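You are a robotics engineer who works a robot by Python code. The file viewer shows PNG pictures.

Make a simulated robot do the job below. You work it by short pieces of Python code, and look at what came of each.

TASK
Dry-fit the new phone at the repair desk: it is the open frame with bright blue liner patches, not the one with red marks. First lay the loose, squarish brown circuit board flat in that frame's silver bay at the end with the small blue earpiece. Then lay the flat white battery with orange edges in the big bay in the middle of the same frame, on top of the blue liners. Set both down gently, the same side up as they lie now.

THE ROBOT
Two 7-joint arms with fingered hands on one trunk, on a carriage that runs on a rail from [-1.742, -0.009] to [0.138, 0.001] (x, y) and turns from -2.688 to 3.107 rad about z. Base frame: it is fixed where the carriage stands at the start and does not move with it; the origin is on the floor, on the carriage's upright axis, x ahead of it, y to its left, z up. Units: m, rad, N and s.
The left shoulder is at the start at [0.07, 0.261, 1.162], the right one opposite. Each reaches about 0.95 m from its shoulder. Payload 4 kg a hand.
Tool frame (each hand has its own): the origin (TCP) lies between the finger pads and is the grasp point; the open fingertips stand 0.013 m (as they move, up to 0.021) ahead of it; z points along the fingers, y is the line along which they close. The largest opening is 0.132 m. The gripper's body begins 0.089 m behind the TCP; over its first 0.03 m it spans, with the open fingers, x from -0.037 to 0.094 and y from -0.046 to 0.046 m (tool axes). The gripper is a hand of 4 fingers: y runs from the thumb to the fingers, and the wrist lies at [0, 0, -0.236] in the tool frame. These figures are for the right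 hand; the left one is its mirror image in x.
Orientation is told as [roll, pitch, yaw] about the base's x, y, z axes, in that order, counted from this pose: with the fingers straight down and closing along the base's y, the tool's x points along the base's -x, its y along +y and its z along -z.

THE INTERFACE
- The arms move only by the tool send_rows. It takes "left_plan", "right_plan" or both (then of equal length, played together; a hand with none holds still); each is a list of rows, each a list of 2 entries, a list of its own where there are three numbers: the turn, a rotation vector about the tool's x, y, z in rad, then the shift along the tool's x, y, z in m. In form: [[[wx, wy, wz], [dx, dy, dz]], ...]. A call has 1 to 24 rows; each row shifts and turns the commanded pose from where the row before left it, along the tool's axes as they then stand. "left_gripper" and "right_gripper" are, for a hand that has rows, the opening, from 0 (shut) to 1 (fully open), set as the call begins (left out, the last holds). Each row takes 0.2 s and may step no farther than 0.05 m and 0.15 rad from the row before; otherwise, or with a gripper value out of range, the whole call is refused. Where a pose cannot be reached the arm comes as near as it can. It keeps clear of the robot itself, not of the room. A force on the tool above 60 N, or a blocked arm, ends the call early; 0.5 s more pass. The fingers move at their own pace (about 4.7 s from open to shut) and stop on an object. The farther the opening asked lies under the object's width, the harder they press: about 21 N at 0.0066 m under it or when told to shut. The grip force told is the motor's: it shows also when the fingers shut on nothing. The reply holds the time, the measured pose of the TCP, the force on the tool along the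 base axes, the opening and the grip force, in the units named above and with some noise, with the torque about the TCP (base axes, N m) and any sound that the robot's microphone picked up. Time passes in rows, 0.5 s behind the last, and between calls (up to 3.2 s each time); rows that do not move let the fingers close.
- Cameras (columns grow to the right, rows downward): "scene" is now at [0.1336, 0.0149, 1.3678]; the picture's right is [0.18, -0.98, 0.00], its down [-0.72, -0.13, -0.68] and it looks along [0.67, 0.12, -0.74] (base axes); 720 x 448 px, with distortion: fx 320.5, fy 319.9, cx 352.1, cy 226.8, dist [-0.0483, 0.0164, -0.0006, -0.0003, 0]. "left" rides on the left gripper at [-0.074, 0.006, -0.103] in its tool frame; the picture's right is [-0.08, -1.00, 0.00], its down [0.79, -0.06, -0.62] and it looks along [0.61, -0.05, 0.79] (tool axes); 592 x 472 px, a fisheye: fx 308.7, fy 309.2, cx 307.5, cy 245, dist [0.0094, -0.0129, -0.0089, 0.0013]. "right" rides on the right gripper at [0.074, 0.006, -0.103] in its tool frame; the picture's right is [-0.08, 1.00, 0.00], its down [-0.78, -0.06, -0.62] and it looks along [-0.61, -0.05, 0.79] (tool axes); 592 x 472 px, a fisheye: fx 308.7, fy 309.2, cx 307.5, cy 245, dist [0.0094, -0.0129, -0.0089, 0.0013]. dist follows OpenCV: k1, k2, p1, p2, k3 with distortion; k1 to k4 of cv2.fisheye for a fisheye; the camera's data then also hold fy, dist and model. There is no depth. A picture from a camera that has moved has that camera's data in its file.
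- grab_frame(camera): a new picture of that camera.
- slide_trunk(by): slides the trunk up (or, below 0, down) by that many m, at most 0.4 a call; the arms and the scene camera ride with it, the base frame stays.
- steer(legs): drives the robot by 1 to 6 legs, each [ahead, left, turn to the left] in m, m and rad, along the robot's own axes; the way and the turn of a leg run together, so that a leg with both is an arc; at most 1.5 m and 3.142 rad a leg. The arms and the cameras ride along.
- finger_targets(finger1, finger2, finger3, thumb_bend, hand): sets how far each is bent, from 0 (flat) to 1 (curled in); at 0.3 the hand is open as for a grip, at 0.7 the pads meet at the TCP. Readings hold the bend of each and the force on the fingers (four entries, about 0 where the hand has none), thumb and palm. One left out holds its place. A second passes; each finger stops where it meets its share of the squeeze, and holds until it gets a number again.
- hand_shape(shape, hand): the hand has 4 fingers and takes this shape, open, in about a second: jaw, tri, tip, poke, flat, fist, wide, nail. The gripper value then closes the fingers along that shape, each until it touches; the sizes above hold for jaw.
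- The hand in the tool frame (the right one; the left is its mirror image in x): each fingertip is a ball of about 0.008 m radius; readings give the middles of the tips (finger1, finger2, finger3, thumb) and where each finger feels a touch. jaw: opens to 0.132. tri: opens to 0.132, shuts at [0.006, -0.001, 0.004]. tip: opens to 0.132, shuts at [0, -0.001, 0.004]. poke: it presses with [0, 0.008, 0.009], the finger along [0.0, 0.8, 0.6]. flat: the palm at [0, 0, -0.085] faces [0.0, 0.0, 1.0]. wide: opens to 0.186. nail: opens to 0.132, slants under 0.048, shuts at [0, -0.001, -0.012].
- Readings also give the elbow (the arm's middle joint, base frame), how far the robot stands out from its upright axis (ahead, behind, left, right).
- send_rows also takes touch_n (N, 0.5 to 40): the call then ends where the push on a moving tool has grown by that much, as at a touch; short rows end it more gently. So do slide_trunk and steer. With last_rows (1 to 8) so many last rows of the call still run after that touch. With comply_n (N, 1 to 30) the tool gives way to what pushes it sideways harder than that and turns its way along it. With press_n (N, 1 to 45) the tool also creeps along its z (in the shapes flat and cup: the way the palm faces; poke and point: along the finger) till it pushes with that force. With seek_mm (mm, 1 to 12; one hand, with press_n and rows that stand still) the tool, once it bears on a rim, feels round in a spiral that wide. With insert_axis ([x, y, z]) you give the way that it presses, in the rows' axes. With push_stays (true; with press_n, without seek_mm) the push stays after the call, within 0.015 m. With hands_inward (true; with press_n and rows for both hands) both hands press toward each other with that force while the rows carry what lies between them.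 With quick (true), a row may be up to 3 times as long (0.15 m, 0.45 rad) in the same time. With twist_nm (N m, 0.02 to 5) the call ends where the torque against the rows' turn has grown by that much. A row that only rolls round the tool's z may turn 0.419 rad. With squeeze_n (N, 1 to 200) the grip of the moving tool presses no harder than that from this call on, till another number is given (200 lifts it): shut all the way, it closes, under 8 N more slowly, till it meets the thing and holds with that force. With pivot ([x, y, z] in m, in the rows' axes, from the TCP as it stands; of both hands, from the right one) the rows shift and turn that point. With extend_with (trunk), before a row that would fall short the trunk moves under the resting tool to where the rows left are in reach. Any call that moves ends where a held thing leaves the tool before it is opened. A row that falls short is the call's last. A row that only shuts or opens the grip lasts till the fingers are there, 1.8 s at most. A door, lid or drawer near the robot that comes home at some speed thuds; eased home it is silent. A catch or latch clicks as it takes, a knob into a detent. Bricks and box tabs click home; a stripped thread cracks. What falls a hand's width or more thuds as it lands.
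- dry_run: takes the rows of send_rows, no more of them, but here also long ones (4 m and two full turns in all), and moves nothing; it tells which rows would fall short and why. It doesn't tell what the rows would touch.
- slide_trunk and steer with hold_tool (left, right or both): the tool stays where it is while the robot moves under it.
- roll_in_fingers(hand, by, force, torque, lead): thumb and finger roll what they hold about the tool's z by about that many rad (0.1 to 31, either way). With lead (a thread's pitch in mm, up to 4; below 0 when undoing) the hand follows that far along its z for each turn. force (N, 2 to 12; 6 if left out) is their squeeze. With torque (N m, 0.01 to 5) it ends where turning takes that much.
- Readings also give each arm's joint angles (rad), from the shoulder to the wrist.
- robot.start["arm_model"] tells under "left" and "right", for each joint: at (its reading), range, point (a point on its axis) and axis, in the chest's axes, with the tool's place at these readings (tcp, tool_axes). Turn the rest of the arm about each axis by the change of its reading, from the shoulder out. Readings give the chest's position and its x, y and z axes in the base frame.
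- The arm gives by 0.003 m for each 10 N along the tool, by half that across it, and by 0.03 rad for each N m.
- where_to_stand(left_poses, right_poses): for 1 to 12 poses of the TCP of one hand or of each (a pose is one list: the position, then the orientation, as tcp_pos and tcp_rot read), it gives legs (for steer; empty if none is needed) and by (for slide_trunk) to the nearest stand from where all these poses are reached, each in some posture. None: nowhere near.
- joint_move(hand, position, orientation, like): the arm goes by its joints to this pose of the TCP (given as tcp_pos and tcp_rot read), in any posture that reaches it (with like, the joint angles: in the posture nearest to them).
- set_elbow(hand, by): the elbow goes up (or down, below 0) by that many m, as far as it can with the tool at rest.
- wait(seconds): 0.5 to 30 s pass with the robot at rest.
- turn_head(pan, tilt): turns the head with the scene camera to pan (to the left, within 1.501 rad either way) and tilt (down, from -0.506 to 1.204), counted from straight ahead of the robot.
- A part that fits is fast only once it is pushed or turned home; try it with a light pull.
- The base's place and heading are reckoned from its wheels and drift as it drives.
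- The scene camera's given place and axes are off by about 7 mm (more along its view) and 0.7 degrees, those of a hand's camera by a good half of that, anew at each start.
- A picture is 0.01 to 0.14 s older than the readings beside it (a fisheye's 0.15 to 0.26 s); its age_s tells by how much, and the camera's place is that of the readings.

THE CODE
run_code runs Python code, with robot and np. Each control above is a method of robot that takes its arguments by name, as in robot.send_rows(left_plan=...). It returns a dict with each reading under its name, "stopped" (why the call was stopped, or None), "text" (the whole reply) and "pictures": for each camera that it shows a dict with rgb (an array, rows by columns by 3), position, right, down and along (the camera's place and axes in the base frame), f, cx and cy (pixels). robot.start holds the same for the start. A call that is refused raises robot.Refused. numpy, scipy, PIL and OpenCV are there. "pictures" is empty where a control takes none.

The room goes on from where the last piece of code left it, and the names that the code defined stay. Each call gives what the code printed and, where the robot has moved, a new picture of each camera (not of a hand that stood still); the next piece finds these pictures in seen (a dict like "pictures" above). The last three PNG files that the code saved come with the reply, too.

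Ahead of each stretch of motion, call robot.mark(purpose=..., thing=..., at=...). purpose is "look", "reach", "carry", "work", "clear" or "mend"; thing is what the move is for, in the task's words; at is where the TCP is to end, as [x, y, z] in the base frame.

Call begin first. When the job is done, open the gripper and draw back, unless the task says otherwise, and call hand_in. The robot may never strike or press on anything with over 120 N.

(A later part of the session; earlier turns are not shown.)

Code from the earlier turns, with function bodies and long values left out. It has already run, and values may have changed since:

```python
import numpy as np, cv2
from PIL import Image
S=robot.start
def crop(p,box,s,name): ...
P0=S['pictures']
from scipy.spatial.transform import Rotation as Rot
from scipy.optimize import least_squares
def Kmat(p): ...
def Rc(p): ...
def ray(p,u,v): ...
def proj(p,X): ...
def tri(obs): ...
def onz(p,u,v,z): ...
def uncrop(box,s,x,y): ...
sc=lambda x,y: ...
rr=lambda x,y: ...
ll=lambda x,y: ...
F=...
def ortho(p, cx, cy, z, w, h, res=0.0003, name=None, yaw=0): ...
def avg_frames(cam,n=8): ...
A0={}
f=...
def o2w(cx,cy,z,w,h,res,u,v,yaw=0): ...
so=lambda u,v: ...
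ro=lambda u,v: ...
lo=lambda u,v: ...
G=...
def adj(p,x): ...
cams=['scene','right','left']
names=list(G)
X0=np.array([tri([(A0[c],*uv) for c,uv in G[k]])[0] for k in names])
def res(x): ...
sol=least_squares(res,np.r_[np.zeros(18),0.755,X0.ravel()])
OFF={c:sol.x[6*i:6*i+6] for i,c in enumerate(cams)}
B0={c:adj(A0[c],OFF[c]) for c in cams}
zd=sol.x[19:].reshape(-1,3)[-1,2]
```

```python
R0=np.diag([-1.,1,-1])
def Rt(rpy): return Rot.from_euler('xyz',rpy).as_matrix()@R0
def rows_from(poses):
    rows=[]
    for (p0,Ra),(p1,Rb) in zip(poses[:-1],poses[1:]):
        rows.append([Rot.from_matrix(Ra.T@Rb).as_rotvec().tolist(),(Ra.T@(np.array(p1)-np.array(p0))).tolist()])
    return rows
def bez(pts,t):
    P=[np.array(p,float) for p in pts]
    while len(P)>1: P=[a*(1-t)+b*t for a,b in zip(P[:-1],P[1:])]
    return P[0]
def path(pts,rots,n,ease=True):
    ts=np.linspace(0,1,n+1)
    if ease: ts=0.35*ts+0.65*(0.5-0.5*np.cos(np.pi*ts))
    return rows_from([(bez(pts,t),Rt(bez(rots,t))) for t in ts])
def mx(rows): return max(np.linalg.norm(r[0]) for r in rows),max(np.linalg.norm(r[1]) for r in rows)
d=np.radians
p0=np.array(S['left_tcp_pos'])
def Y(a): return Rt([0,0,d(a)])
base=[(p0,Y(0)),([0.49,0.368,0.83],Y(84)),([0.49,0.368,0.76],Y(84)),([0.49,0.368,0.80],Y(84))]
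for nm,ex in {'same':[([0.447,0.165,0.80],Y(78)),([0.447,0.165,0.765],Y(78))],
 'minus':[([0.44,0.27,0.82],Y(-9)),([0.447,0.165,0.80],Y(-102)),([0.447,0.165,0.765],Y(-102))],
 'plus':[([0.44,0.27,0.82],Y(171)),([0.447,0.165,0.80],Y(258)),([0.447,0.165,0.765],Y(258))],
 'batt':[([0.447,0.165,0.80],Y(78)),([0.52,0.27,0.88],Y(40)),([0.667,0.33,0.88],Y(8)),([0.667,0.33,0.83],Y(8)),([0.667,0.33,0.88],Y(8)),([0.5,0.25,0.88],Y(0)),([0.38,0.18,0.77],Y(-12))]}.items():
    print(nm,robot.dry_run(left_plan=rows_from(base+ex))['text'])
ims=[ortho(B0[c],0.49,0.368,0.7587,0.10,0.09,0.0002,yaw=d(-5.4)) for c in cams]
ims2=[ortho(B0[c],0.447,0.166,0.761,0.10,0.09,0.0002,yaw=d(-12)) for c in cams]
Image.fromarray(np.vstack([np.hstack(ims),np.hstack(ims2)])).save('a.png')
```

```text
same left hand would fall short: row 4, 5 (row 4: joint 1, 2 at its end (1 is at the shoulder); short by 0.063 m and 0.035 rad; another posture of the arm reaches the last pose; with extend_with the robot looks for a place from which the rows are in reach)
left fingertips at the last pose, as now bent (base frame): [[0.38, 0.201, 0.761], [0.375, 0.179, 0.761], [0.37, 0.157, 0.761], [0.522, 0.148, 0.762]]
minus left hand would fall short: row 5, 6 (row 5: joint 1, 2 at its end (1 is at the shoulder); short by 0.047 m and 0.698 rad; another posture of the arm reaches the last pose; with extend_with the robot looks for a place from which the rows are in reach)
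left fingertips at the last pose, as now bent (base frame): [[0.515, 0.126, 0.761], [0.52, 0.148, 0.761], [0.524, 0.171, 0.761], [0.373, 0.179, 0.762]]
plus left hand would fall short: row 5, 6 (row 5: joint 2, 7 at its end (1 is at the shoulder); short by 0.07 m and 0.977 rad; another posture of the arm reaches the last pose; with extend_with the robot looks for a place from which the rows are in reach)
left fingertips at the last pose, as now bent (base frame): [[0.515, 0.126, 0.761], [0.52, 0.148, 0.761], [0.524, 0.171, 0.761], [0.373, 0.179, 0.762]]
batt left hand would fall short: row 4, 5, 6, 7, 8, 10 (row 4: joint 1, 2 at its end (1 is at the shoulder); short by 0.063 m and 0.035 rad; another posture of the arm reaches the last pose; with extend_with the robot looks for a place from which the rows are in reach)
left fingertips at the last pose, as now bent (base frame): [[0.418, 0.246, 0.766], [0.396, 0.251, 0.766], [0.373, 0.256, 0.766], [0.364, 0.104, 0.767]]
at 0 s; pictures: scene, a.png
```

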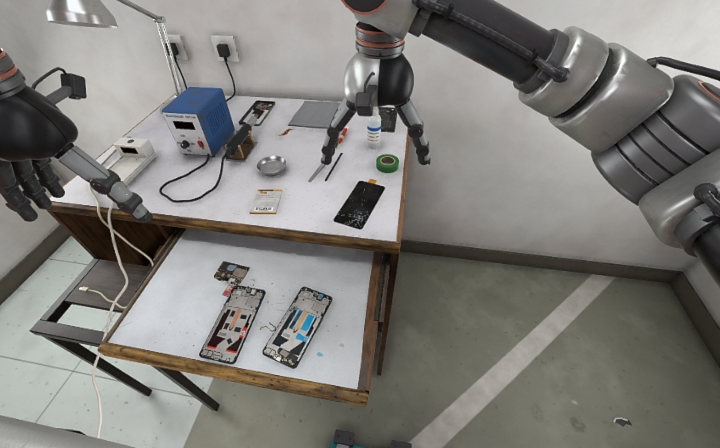

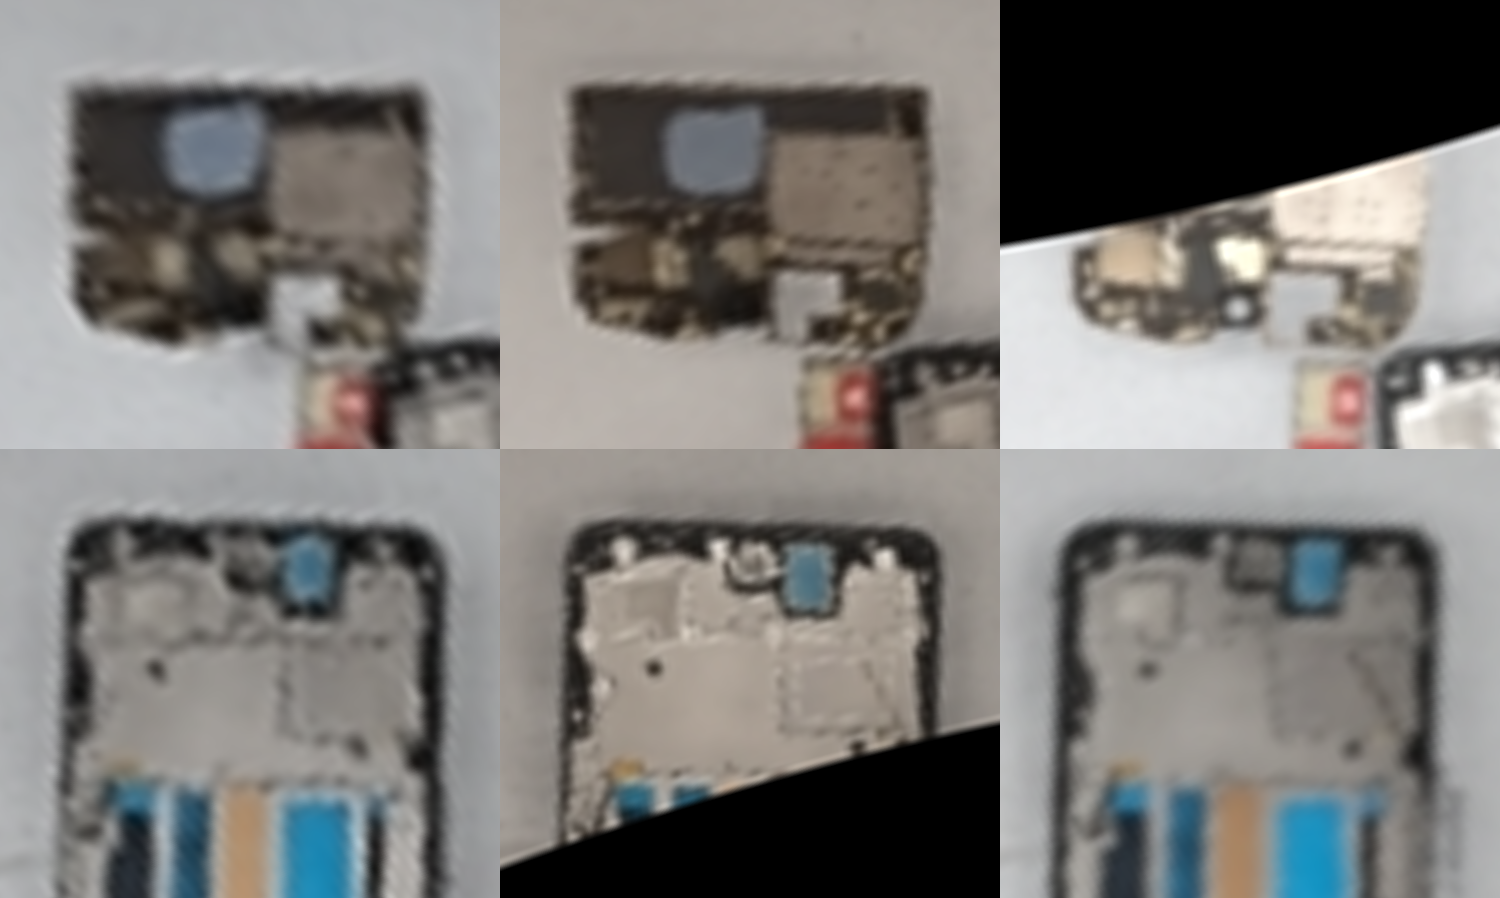

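```python
AM=S['arm_model'];CH=np.array(S['chest position'])
def fk(q,h='left',ch=CH):
    m=AM[h];R=np.eye(3);t=np.zeros(3);pts=[]
    for i in range(7):
        a=np.array(m['axis'][i]);p=np.array(m['point'][i]);pts.append(R@p+t+ch)
        Ri=Rot.from_rotvec(a/np.linalg.norm(a)*(q[i]-m['at'][i])).as_matrix()
        t=R@(p-Ri@p)+t;R=R@Ri
    return R@np.array(m['tcp'])+t+ch,R@np.array(m['tool_axes']).T,np.array(pts)
def ik(p,R,q0,h='left',ez=None,ch=CH):
    rg=np.array(AM[h]['range'])
    def f(q):
        a,b,pts=fk(q,h,ch);r=list((a-p)*100)+list(Rot.from_matrix(b.T@R).as_rotvec()*30)+list((q-q0)*0.02)
        if ez is not None: r.append((pts[3,2]-ez)*5)
        return r
    s=least_squares(f,np.clip(q0,rg[:,0]+1e-3,rg[:,1]-1e-3),bounds=(rg[:,0],rg[:,1]));return s.x,np.abs(s.fun[:6]).max()
for ez in [1.2,1.15,1.1,1.05]:
    print('elbow z',ez)
    q=np.array([1.2,0.8,-1.1,1.7,-1.4,1.8,0.])
    for p,y in [([0.49,0.368,0.83],84),([0.49,0.368,0.76],84),([0.447,0.165,0.765],78),([0.447,0.165,0.765],-12),([0.447,0.165,0.765],-102),([0.667,0.33,0.88],8),([0.667,0.33,0.83],8),([0.38,0.18,0.77],-12)]:
        q,e=ik(np.array(p),Y(y),q,ez=ez);print(p,y,q,round(e,3),fk(q)[2][3])
```

```text
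elbow z 1.2
[0.49, 0.368, 0.83] 84 [ 1.8497  1.0716 -2.2217  1.7722 -1.5148  1.1499  0.5402] 0.0 [0.2685 0.5765 1.1998]
[0.49, 0.368, 0.76] 84 [ 1.8317  0.9473 -2.4478  1.6974 -1.478   0.8983  0.5444] 0.0 [0.3029 0.5521 1.2   ]
[0.447, 0.165, 0.765] 78 [ 1.7431  0.5253 -2.2858  1.8533 -1.5951  0.9282  1.0717] 0.0 [0.4036 0.4277 1.2   ]
[0.447, 0.165, 0.765] -12 [ 1.7431  0.5252 -2.2858  1.8533 -1.5951  0.9282 -0.499 ] 0.0 [0.4036 0.4276 1.2   ]
[0.447, 0.165, 0.765] -102 [ 1.7431  0.5252 -2.2858  1.8535 -1.5952  0.9282 -2.0697] 0.0 [0.4036 0.4276 1.2   ]
[0.667, 0.33, 0.88] 8 [ 1.74    0.6703 -2.0747  1.0949 -1.2602  1.2859 -1.0853] 0.0 [0.378  0.4713 1.2   ]
[0.667, 0.33, 0.83] 8 [ 1.7524  0.6063 -2.3067  1.0751 -1.0979  1.112  -1.1315] 0.0 [0.3888 0.4545 1.1999]
[0.38, 0.18, 0.77] -12 [ 1.7497  0.5923 -2.2883  2.0776 -1.753   0.962  -0.2924] 0.0 [0.3917 0.4497 1.2   ]
elbow z 1.15
[0.49, 0.368, 0.83] 84 [ 1.5383  1.1381 -1.7987  1.7723 -1.6372  1.3217  0.5393] 0.0 [0.2544 0.5868 1.1498]
[0.49, 0.368, 0.76] 84 [ 1.5792  1.0578 -2.0594  1.6969 -1.6318  1.0932  0.5481] 0.0 [0.2779 0.5724 1.1499]
[0.447, 0.165, 0.765] 78 [ 1.5752  0.6243 -2.0462  1.8554 -1.7096  1.1174  1.0527] 0.0 [0.3895 0.4565 1.15  ]
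[0.447, 0.165, 0.765] -12 [ 1.5753  0.6241 -2.0463  1.8554 -1.7095  1.1174 -0.518 ] 0.0 [0.3895 0.4564 1.15  ]
[0.447, 0.165, 0.765] -102 [ 1.5753  0.6242 -2.0463  1.8555 -1.7096  1.1174 -2.0887] 0.0 [0.3895 0.4565 1.15  ]
[0.667, 0.33, 0.88] 8 [ 1.5369  0.7116 -1.6536  1.0853 -1.5445  1.4661 -1.0579] 0.0 [0.3731 0.481  1.1501]
[0.667, 0.33, 0.83] 8 [ 1.5586  0.6815 -1.8687  1.0549 -1.4249  1.3013 -1.0763] 0.0 [0.3789 0.4728 1.1499]
[0.38, 0.18, 0.77] -12 [ 1.5771  0.6979 -2.0651  2.0809 -1.8211  1.1448 -0.3442] 0.0 [0.3741 0.4796 1.15  ]
elbow z 1.1
[0.49, 0.368, 0.83] 84 [ 1.1797  1.141  -1.3335  1.7754 -1.7522  1.4861  0.518 ] 0.0 [0.2428 0.5874 1.1   ]
[0.49, 0.368, 0.76] 84 [ 1.2491  1.104  -1.6079  1.7004 -1.7626  1.2701  0.5235] 0.0 [0.2561 0.58   1.0999]
[0.447, 0.165, 0.765] 78 [ 1.3875  0.6851 -1.7945  1.8596 -1.8118  1.2905  1.0151] 0.0 [0.3723 0.4734 1.1   ]
[0.447, 0.165, 0.765] -12 [ 1.3878  0.685  -1.7948  1.8596 -1.8117  1.2903 -0.5555] 0.0 [0.3723 0.4734 1.1   ]
[0.447, 0.165, 0.765] -102 [ 1.3878  0.685  -1.7948  1.8597 -1.8117  1.2903 -2.1262] 0.0 [0.3723 0.4734 1.1   ]
[0.667, 0.33, 0.88] 8 [ 1.3296  0.6951 -1.2337  1.0914 -1.8183  1.6433 -1.0753] 0.0 [0.3696 0.4773 1.1001]
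[0.667, 0.33, 0.83] 8 [ 1.3498  0.6945 -1.4339  1.0548 -1.7155  1.4826 -1.0762] 0.0 [0.3705 0.4759 1.1   ]
[0.38, 0.18, 0.77] -12 [ 1.3783  0.7665 -1.8196  2.0851 -1.8885  1.3134 -0.4026] 0.0 [0.3535 0.4979 1.1   ]
elbow z 1.05
[0.49, 0.368, 0.83] 84 [ 0.8671  1.0818 -0.9132  1.7814 -1.8704  1.6481  0.4773] 0.0 [0.2334 0.5786 1.05  ]
[0.49, 0.368, 0.76] 84 [ 0.9101  1.0815 -1.1521  1.7072 -1.8882  1.4375  0.478 ] 0.0 [0.2369 0.5768 1.05  ]
[0.447, 0.165, 0.765] 78 [ 1.1851  0.7085 -1.5307  1.8659 -1.9133  1.4551  0.9619] 0.0 [0.3523 0.48   1.0499]
[0.447, 0.165, 0.765] -12 [ 1.1855  0.7084 -1.5313  1.8659 -1.9131  1.4549 -0.6086] 0.0 [0.3524 0.48   1.05  ]
[0.447, 0.165, 0.765] -102 [ 1.1854  0.7085 -1.5313  1.866  -1.9132  1.4549 -2.1794] 0.0 [0.3524 0.48   1.05  ]
[0.667, 0.33, 0.88] 8 [ 1.1399  0.6201 -0.8194  1.1145 -2.1134  1.8213 -1.1405] 0.0 [0.3674 0.4592 1.0501]
[0.667, 0.33, 0.83] 8 [ 1.1489  0.6476 -1.0058  1.0717 -2.0069  1.6604 -1.1225] 0.0 [0.3634 0.465  1.05  ]
[0.38, 0.18, 0.77] -12 [ 1.158   0.7969 -1.5537  2.0907 -1.9603  1.4746 -0.47  ] 0.0 [0.3301 0.5059 1.0499]
at 0 s; pictures: none, as the robot has not moved
```

```python
qs=np.array(S['left_joint angles'])
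tgt=np.array([0.465,0.37,0.86])
qg,e=ik(tgt,Y(84.6),np.array([1.1,1.14,-1.25,1.78,-1.75,1.49,0.52]),ez=1.11);print(qg,e)
for t in np.linspace(0,1,11):
    a,b,pts=fk(qs+(qg-qs)*t);print(round(t,1),a,b[:,2],pts[3])
```

```text
[ 1.1827  1.2034 -1.2785  1.878  -1.7226  1.5439  0.5621] 1.2889046663300263e-06
0.0 [0.3593 0.4028 1.0948] [ 0.0018  0.0001 -1.    ] [0.0959 0.6052 1.3074]
0.1 [0.3639 0.4246 1.0737] [ 0.0172 -0.0328 -0.9993] [0.0845 0.6163 1.2794]
0.2 [0.3692 0.4396 1.0489] [ 0.0262 -0.0648 -0.9976] [0.0793 0.6248 1.25  ]
0.3 [0.3759 0.4475 1.0215] [ 0.0291 -0.094  -0.9951] [0.0805 0.6306 1.2206]
0.4 [0.3846 0.4484 0.9931] [ 0.0267 -0.1176 -0.9927] [0.0879 0.6337 1.1924]
0.5 [0.3951 0.4428 0.9649] [ 0.0198 -0.1328 -0.9909] [0.101  0.634  1.1668]
0.6 [0.4073 0.432  0.9382] [ 0.0102 -0.137  -0.9905] [0.1193 0.6317 1.1449]
0.7 [0.4207 0.4174 0.9138] [ 0.0003 -0.1274 -0.9919] [0.1418 0.6268 1.1276]
0.8 [0.4349 0.4009 0.8924] [-0.007  -0.1021 -0.9948] [0.1675 0.6194 1.1157]
0.9 [0.4497 0.3845 0.8744] [-0.0082 -0.0597 -0.9982] [0.1953 0.6099 1.1097]
1.0 [0.465 0.37  0.86 ] [-0. -0. -1.] [0.2241 0.5983 1.11  ]
at 0 s; pictures: none, as the robot has not moved
```

```python
robot.mark(purpose="reach",thing="brown circuit board",at=[0.492,0.369,0.76])
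r=robot.hand_shape(shape="nail",hand="left");print(r['left_fingertips'],r['left_gripper_width'],r['left_bend'])
r=robot.joint_move(hand="left",position=tgt.tolist(),orientation=[0,0,float(d(84.6))],like=qg.tolist())
print(r['text'])
```

```text
[[-0.0234, 0.0988, -0.0085], [0.0002, 0.0738, 0.0058], [0.0231, 0.0988, -0.0093], [0.0, -0.0752, 0.0025]] 0.1318 [0.04, 0.3, 0.04, 0.25]
t: 3.4
left_tcp_pos: [0.4657, 0.3703, 0.8595]
left_tcp_rot: [0.006, 0.003, 1.482]
left_wrist_force: [-0.5, 0.1, 0.2]
left_ft_torque: [0.01, -0.02, -0.03]
left_gripper_width: 0.1318
left_grip_force: 0.1
left_shape: nail
left_bend: [0.02, 0.3, 0.02, 0.3]
left_finger forces: [0.1, 0.0, 0.1, 0.1, 0.0, 0.1]
left_fingertips: [[-0.023, 0.0993, -0.0103], [0.0002, 0.0738, 0.0058], [0.0235, 0.1, -0.0093], [-0.0001, -0.0759, 0.0042]]
left_joint angles: [1.157, 1.199, -1.243, 1.869, -1.724, 1.56, 0.557]
left_elbow: [0.2238, 0.5966, 1.1047]
right_tcp_pos: [0.5564, 0.057, 1.0754]
right_tcp_rot: [0.0, 0.001, 0.0]
right_wrist_force: [0.7, -0.3, 0.0]
right_ft_torque: [-0.01, -0.01, 0.01]
right_gripper_width: 0.1318
right_grip_force: 0.1
right_shape: jaw
right_bend: [0.3, 0.3, 0.3, 0.3]
right_finger forces: [0.0, 0.0, 0.0, 0.0, 0.0, 0.1]
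right_fingertips: [[0.0234, 0.0738, 0.0053], [-0.0001, 0.0743, 0.005], [-0.0234, 0.0741, 0.0051], [0.0005, -0.0757, 0.0041]]
right_joint angles: [1.616, 0.031, -1.199, 1.532, 1.604, -1.946, -0.056]
right_elbow: [0.4425, -0.2439, 1.1895]
trunk travel left (down, up): [-0.64, 0.3]
robot x, y, heading: [-0.0011, -0.0005, -0.001]
stands out: [0.595, 1.953, 0.673, 0.329]
chest position: [0.0009, 0.0002, 1.1623]
chest axes: [[1.0, 0.0, -0.0001], [0.0, 1.0, 0.0001], [0.0001, -0.0001, 1.0]]
head pan, tilt: [0.176, 0.826]
at 3 s; pictures: scene, left
```

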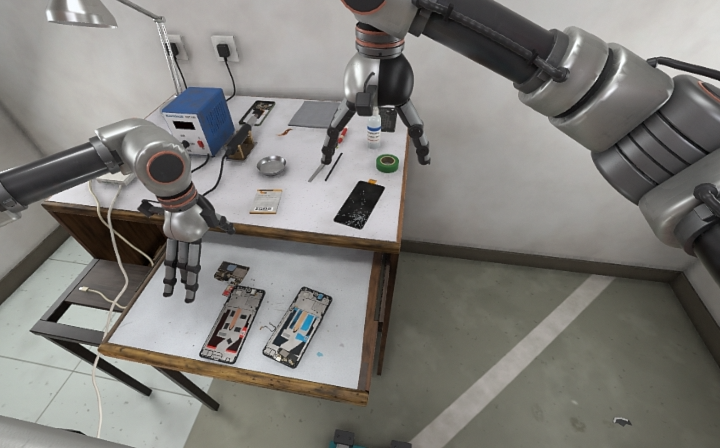

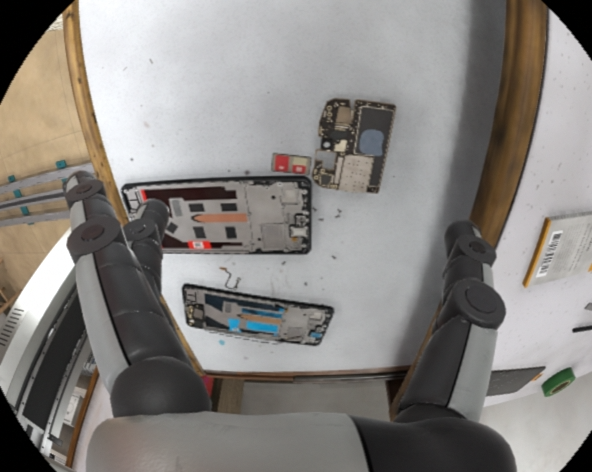

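```python
L1,_=avg_frames('left',8); S1,_=avg_frames('scene',6)
L1a=adj(L1,OFF['left'])
crop(L1,(250,85,410,265),7,'a.png')
crop(L1,(170,270,350,360),8,'b.png')
ortho(L1a,0.49,0.368,0.7587,0.12,0.12,0.00012,'c.png',yaw=d(-5.4))
```

```text
at 3 s; pictures: a.png, b.png, c.png
```

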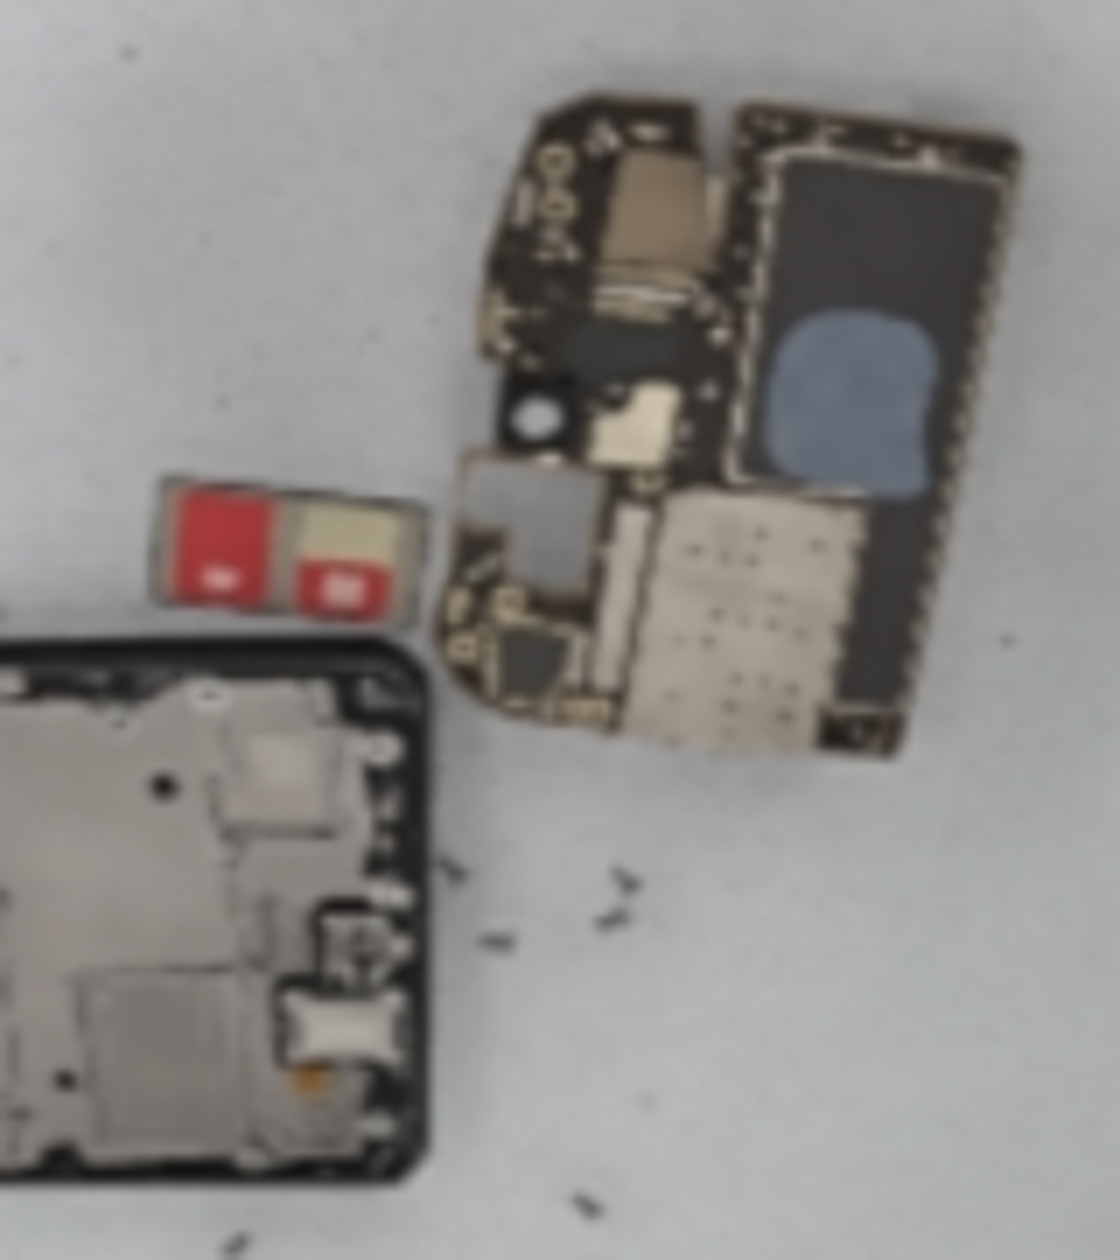

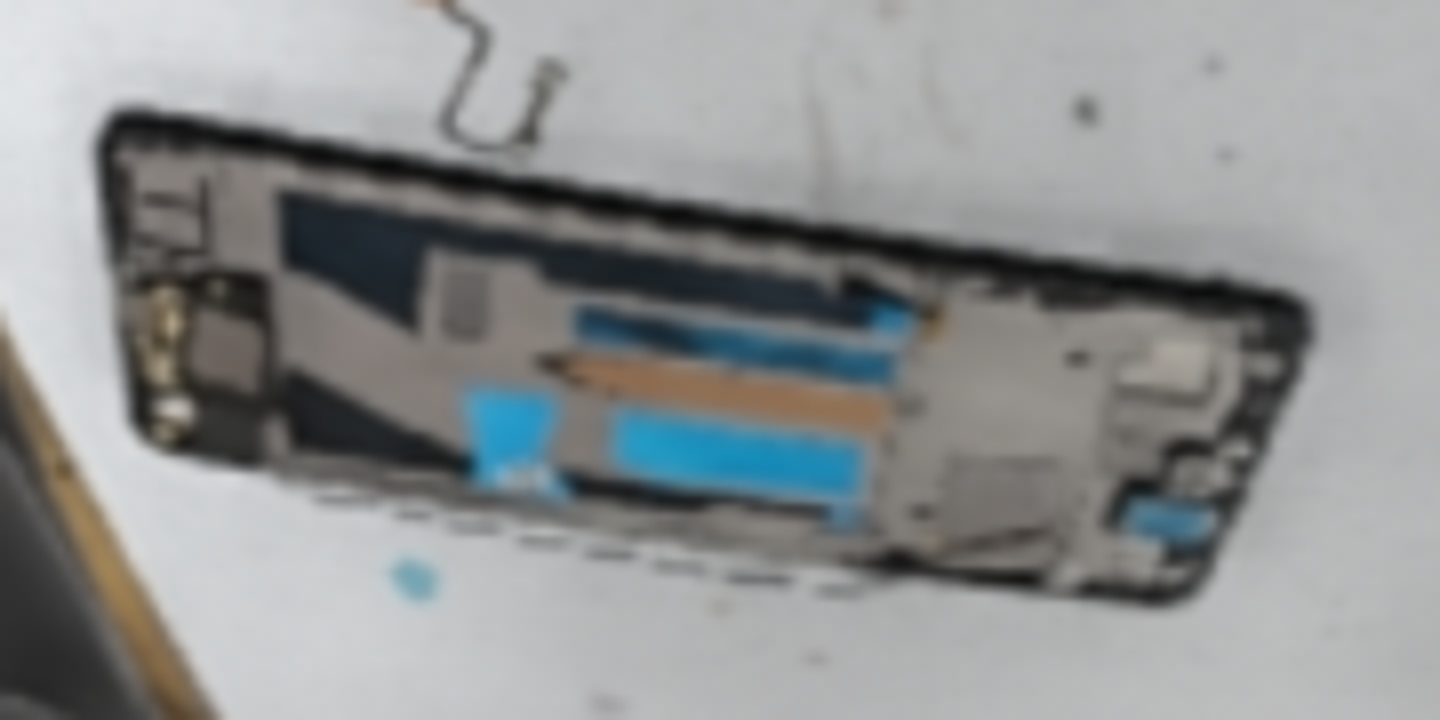

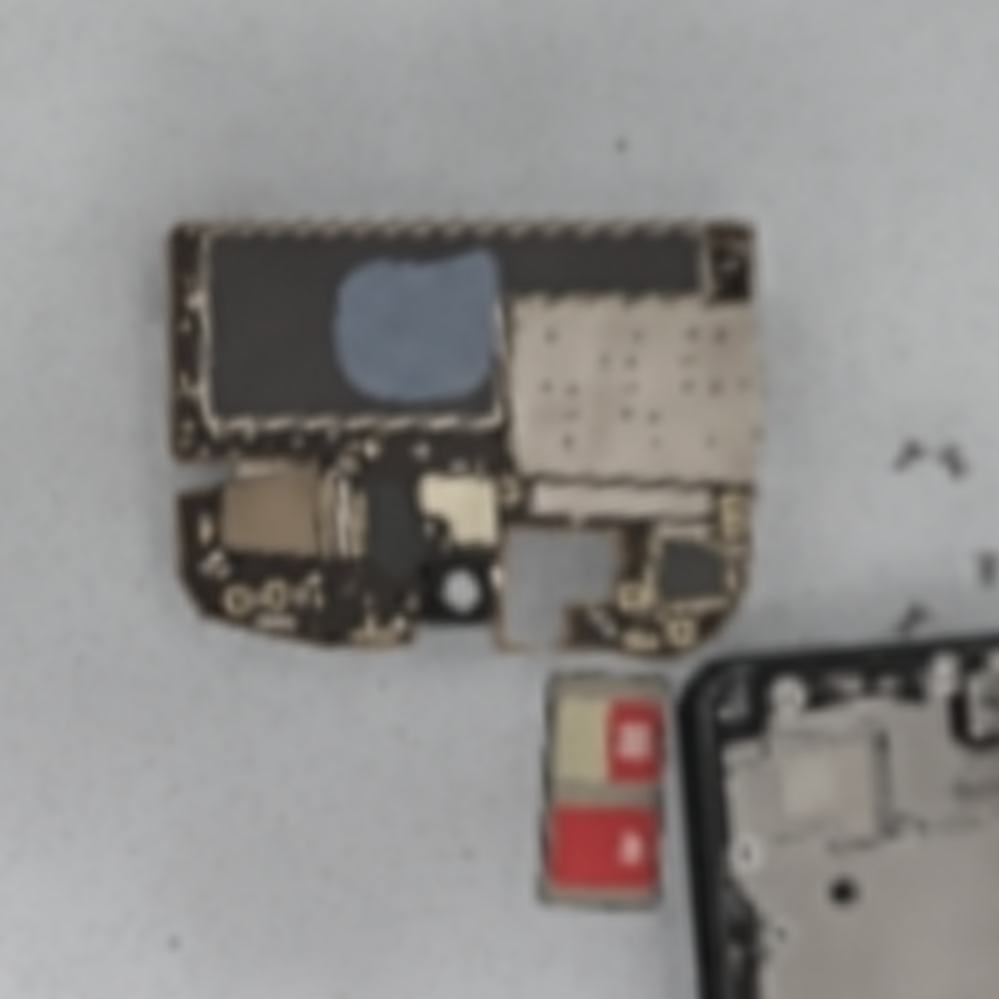

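```python
ortho(L1a,0.43,0.27,0.757,0.40,0.30,0.0003,'a.png')
ims2=[ortho(p,0.395,0.177,0.7591,0.10,0.19,0.0002,yaw=d(-12.5)) for p in [B0['scene'],B0['left'],L1a]]
Image.fromarray(np.hstack(ims2)).save('b.png')
crop(L1,(430,195,592,335),7,'c.png')
```

```text
at 3 s; pictures: a.png, b.png, c.png
```

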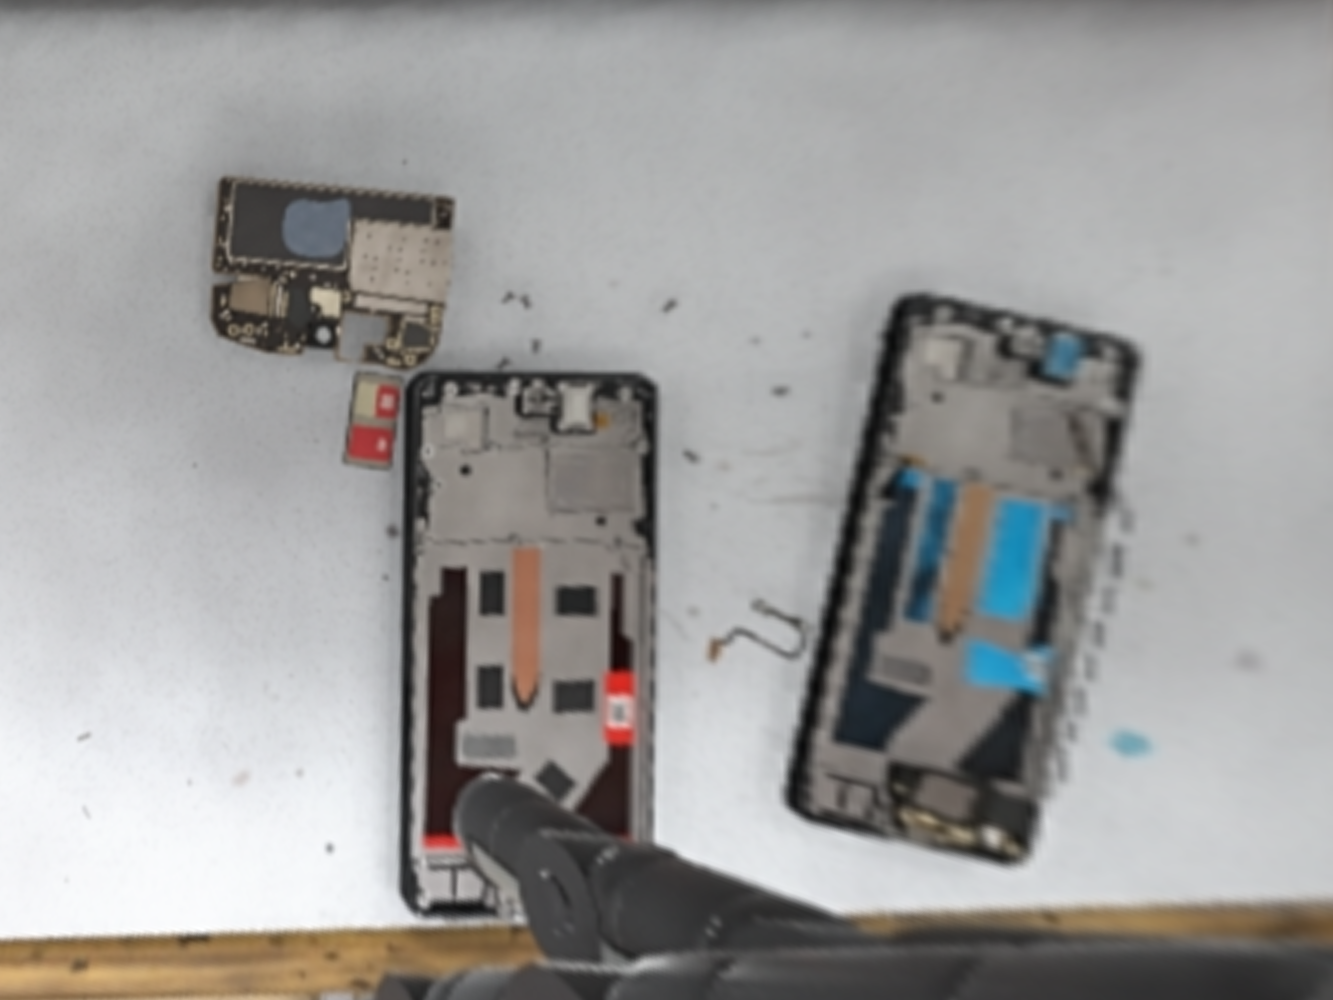

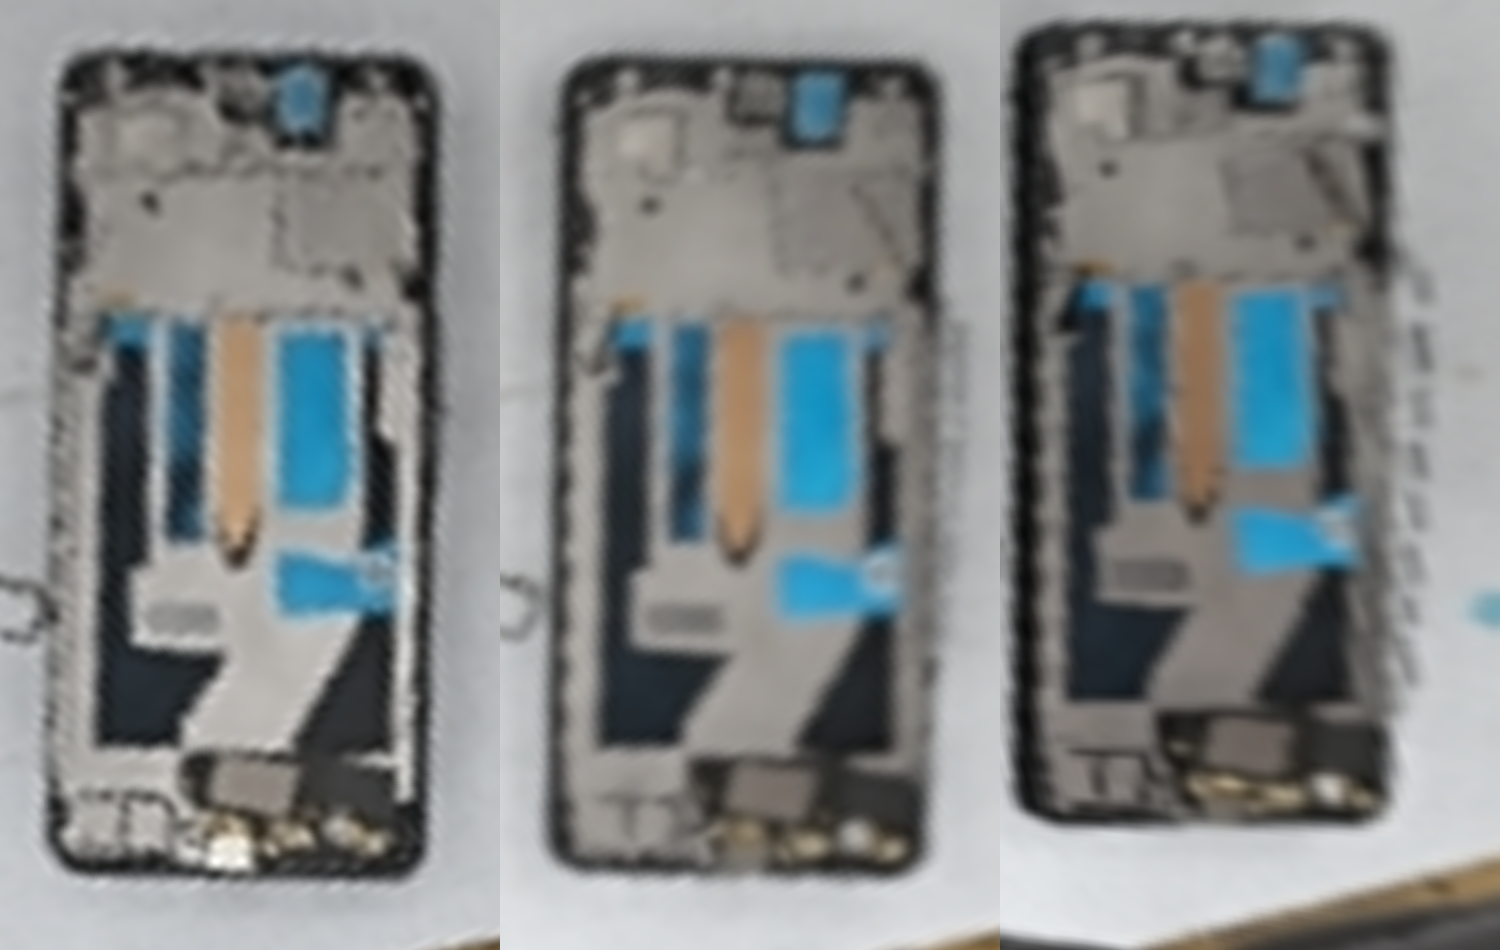

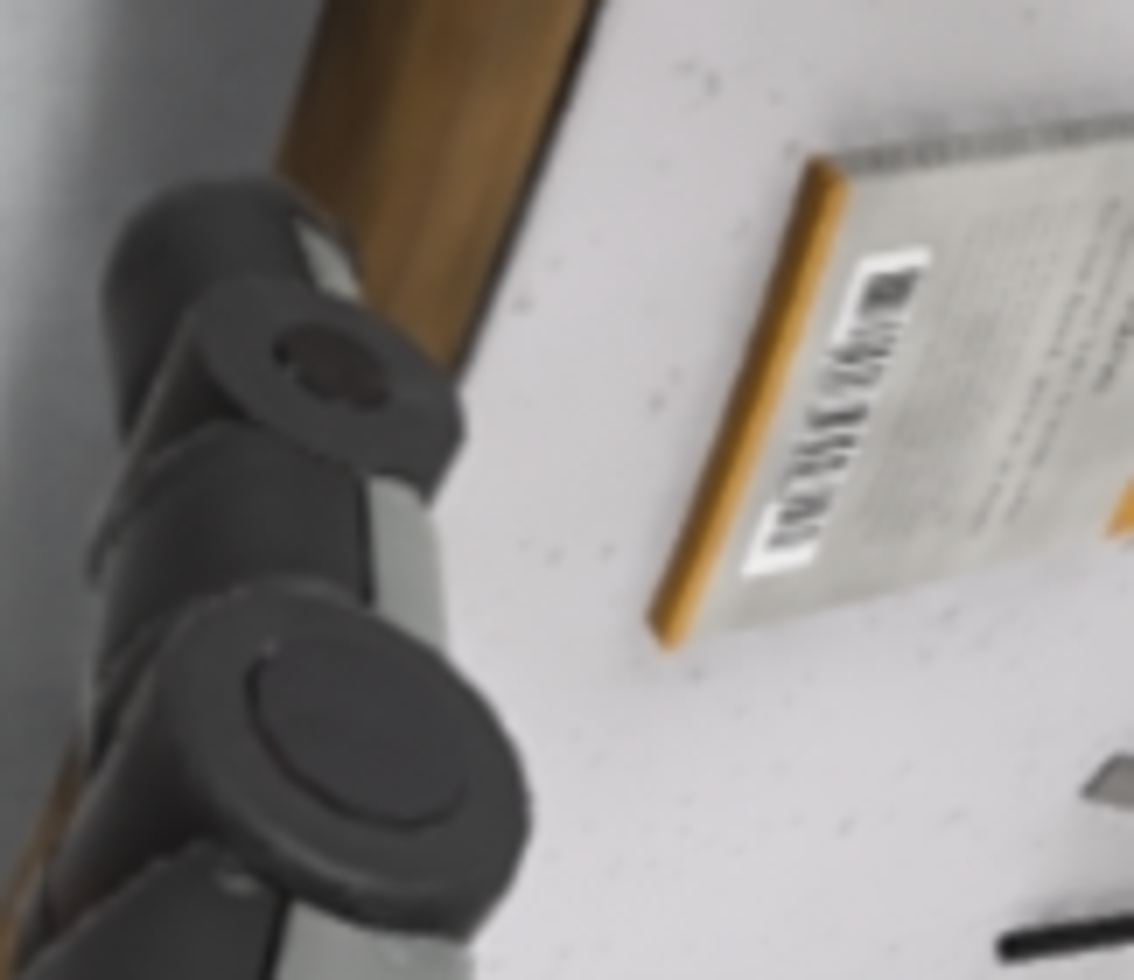

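```python
V={'scene':('scene',A0['scene']),'right':('right',A0['right']),'left':('left',A0['left']),'L1':('left',L1)}
l1=lambda u,v:('L1',proj(L1a,o2w(0.43,0.27,0.757,0.40,0.30,0.0003,u,v))[0])
for k,uv in {'t_spot1':(670,305),'t_spot2':(780,391),'t_spot3':(691,457),'t_blue':(1131,744),'t_grey':(1248,660),'t_s4':(1192,540),'t_s5':(330,848),'t_s6':(84,737),'ear':(1064,356),'dotb':(938,397),'dotr':(465,470),'dotr2':(601,521),'dotb2':(1057,473),'sim':(371,444),'pad':(316,228),'bc1':(222,177),'bc2':(455,199),'sq1':(576,601),'sq2':(554,781),'tipb':(948,640)}.items(): G[k].append(l1(*uv))
G['batt'].append(('L1',np.array(uncrop((430,195),7,820,160))))
G['batt2']=[('scene',np.array(sc(480,217)[1:])),('L1',np.array(uncrop((430,195),7,658,638)))]
G['t_s7']=[ro(414,176),l1(404,161)]
G['t_s8']=[ro(770,361),l1(756,341),lo(758,275)]
def BA():
    global OFF,PT,ZT,VA
    names=list(G);vs=list(V);nv=len(vs)
    X0=np.array([tri([(V[c][1],*uv) for c,uv in G[k]])[0] for k in names])
    def views(x): return {v:adj(adj(V[v][1],x[6*cams.index(V[v][0]):][:6]),x[19+6*i:25+6*i]) for i,v in enumerate(vs)}
    def res(x):
        C=views(x);X=x[19+6*nv:].reshape(-1,3);r=[]
        for k,P in zip(names,X):
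            for c,uv in G[k]: r+=list((proj(C[c],P)[0]-uv)/0.35)
            if k.startswith('t_'): r.append((P[2]-x[18])/0.0004)
        for i,s in enumerate([1,.55,.55]): r+=list(x[6*i:6*i+3]/(0.005*s))+list(x[6*i+3:6*i+6]/(0.008*s))
        for i in range(nv): r+=list(x[19+6*i:22+6*i]/0.0005)+list(x[22+6*i:25+6*i]/0.0015)
        return np.array(r)
    s=least_squares(res,np.r_[np.zeros(18),0.755,np.zeros(6*nv),X0.ravel()],loss='soft_l1')
    cov=np.linalg.inv(s.jac.T@s.jac);sd=np.sqrt(np.diag(cov))
    OFF={c:s.x[6*i:6*i+6] for i,c in enumerate(cams)};ZT=s.x[18];VA=views(s.x)
    PT=dict(zip(names,s.x[19+6*nv:].reshape(-1,3)))
    print('cost',s.cost,len(s.fun),'zt',ZT,sd[18]);print(s.x[:18].reshape(3,6));print(sd[:18].reshape(3,6))
    for k in names: print(k,PT[k])
BA()
```

```text
cost 29.017794259749497 212 zt 0.7585736616980133 0.003926387866782035
[[-0.0033  0.0039 -0.0026  0.0014 -0.0071  0.0113]
 [ 0.0031 -0.0001  0.0012  0.0014  0.0048 -0.0005]
 [-0.0021 -0.0022 -0.0097 -0.011  -0.0011  0.0011]]
[[0.0039 0.0039 0.0033 0.0048 0.0053 0.0045]
 [0.0028 0.0022 0.0025 0.004  0.0055 0.0037]
 [0.0013 0.002  0.0029 0.0033 0.0036 0.0038]]
t_spot1 [0.4824 0.2696 0.7588]
t_spot2 [0.4559 0.2355 0.7586]
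t_spot3 [0.4364 0.2638 0.7588]
t_blue [0.3455 0.1265 0.7585]
t_grey [0.3708 0.0891 0.7585]
t_s4 [0.4081 0.1065 0.7584]
t_s5 [0.319  0.3755 0.7586]
t_s6 [0.3544 0.4495 0.7586]
ear [0.4654 0.1544 0.7638]
dotb [0.4535 0.1893 0.7607]
dotr [0.4335 0.3337 0.7602]
dotr2 [0.4175 0.2927 0.7606]
dotb2 [0.4299 0.1521 0.7604]
sim [0.4416 0.3618 0.7592]
pad [0.5066 0.3784 0.7611]
bc1 [0.522  0.4064 0.7609]
bc2 [0.5153 0.3356 0.7596]
sq1 [0.3936 0.301  0.7611]
sq2 [0.3393 0.3079 0.7607]
tipb [0.3794 0.1865 0.7605]
batt [0.6207 0.3626 0.8311]
flex [0.7859 0.0866 0.83  ]
batt2 [0.631  0.2979 0.8315]
t_s7 [0.5271 0.3503 0.7584]
t_s8 [0.4714 0.243  0.7586]
at 3 s; pictures: none, as the robot has not moved
```

```python
from PIL import ImageDraw
def ball(p,C,rad=0.008):
    v=C-p['position'];D=np.linalg.norm(v);v=v/D;a=np.cross(v,[1,0,0.1]);a/=np.linalg.norm(a);b=np.cross(v,a)
    rr_=rad*D/np.sqrt(D*D-rad*rad);t=np.linspace(0,2*np.pi,40)
    return proj(p,C+rr_*(np.outer(np.cos(t),a)+np.outer(np.sin(t),b)))
def overlay(p,box,s,polys,name=None,gain=1):
    im=Image.fromarray((255*(p['rgb']/255.)**(1/gain)).astype(np.uint8)).crop(box);im=im.resize((im.width*s,im.height*s),Image.BICUBIC);dr=ImageDraw.Draw(im)
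    for uv,col in polys: dr.line([tuple(x) for x in (uv-np.array(box[:2])+.5)*s-.5],fill=col,width=1)
    if name: im.save(name)
    return np.array(im)
def tips(r,h='left'): return np.array(r[h+'_tcp_pos'])+np.array(r[h+'_fingertips'])@Rt(r[h+'_tcp_rot']).T
r1=r
pol=[(ball(L1,C),'red') for C in tips(r1)]+[(ball(adj(L1,OFF['left']),C),'lime') for C in tips(r1)]
Image.fromarray(np.hstack([overlay(L1,(50,160,190,260),7,pol,gain=1.6),overlay(L1,(425,180,505,280),7,pol,gain=1.6)])).save('a.png')
pol=[(ball(A0['left'],C),'red') for C in tips(S)]+[(ball(adj(A0['left'],OFF['left']),C),'lime') for C in tips(S)]
Image.fromarray(np.hstack([overlay(A0['left'],(100,140,190,280),7,pol,gain=1.6),overlay(A0['left'],(425,160,505,300),7,pol,gain=1.6)])).save('b.png')
```

```text
at 3 s; pictures: a.png, b.png
```

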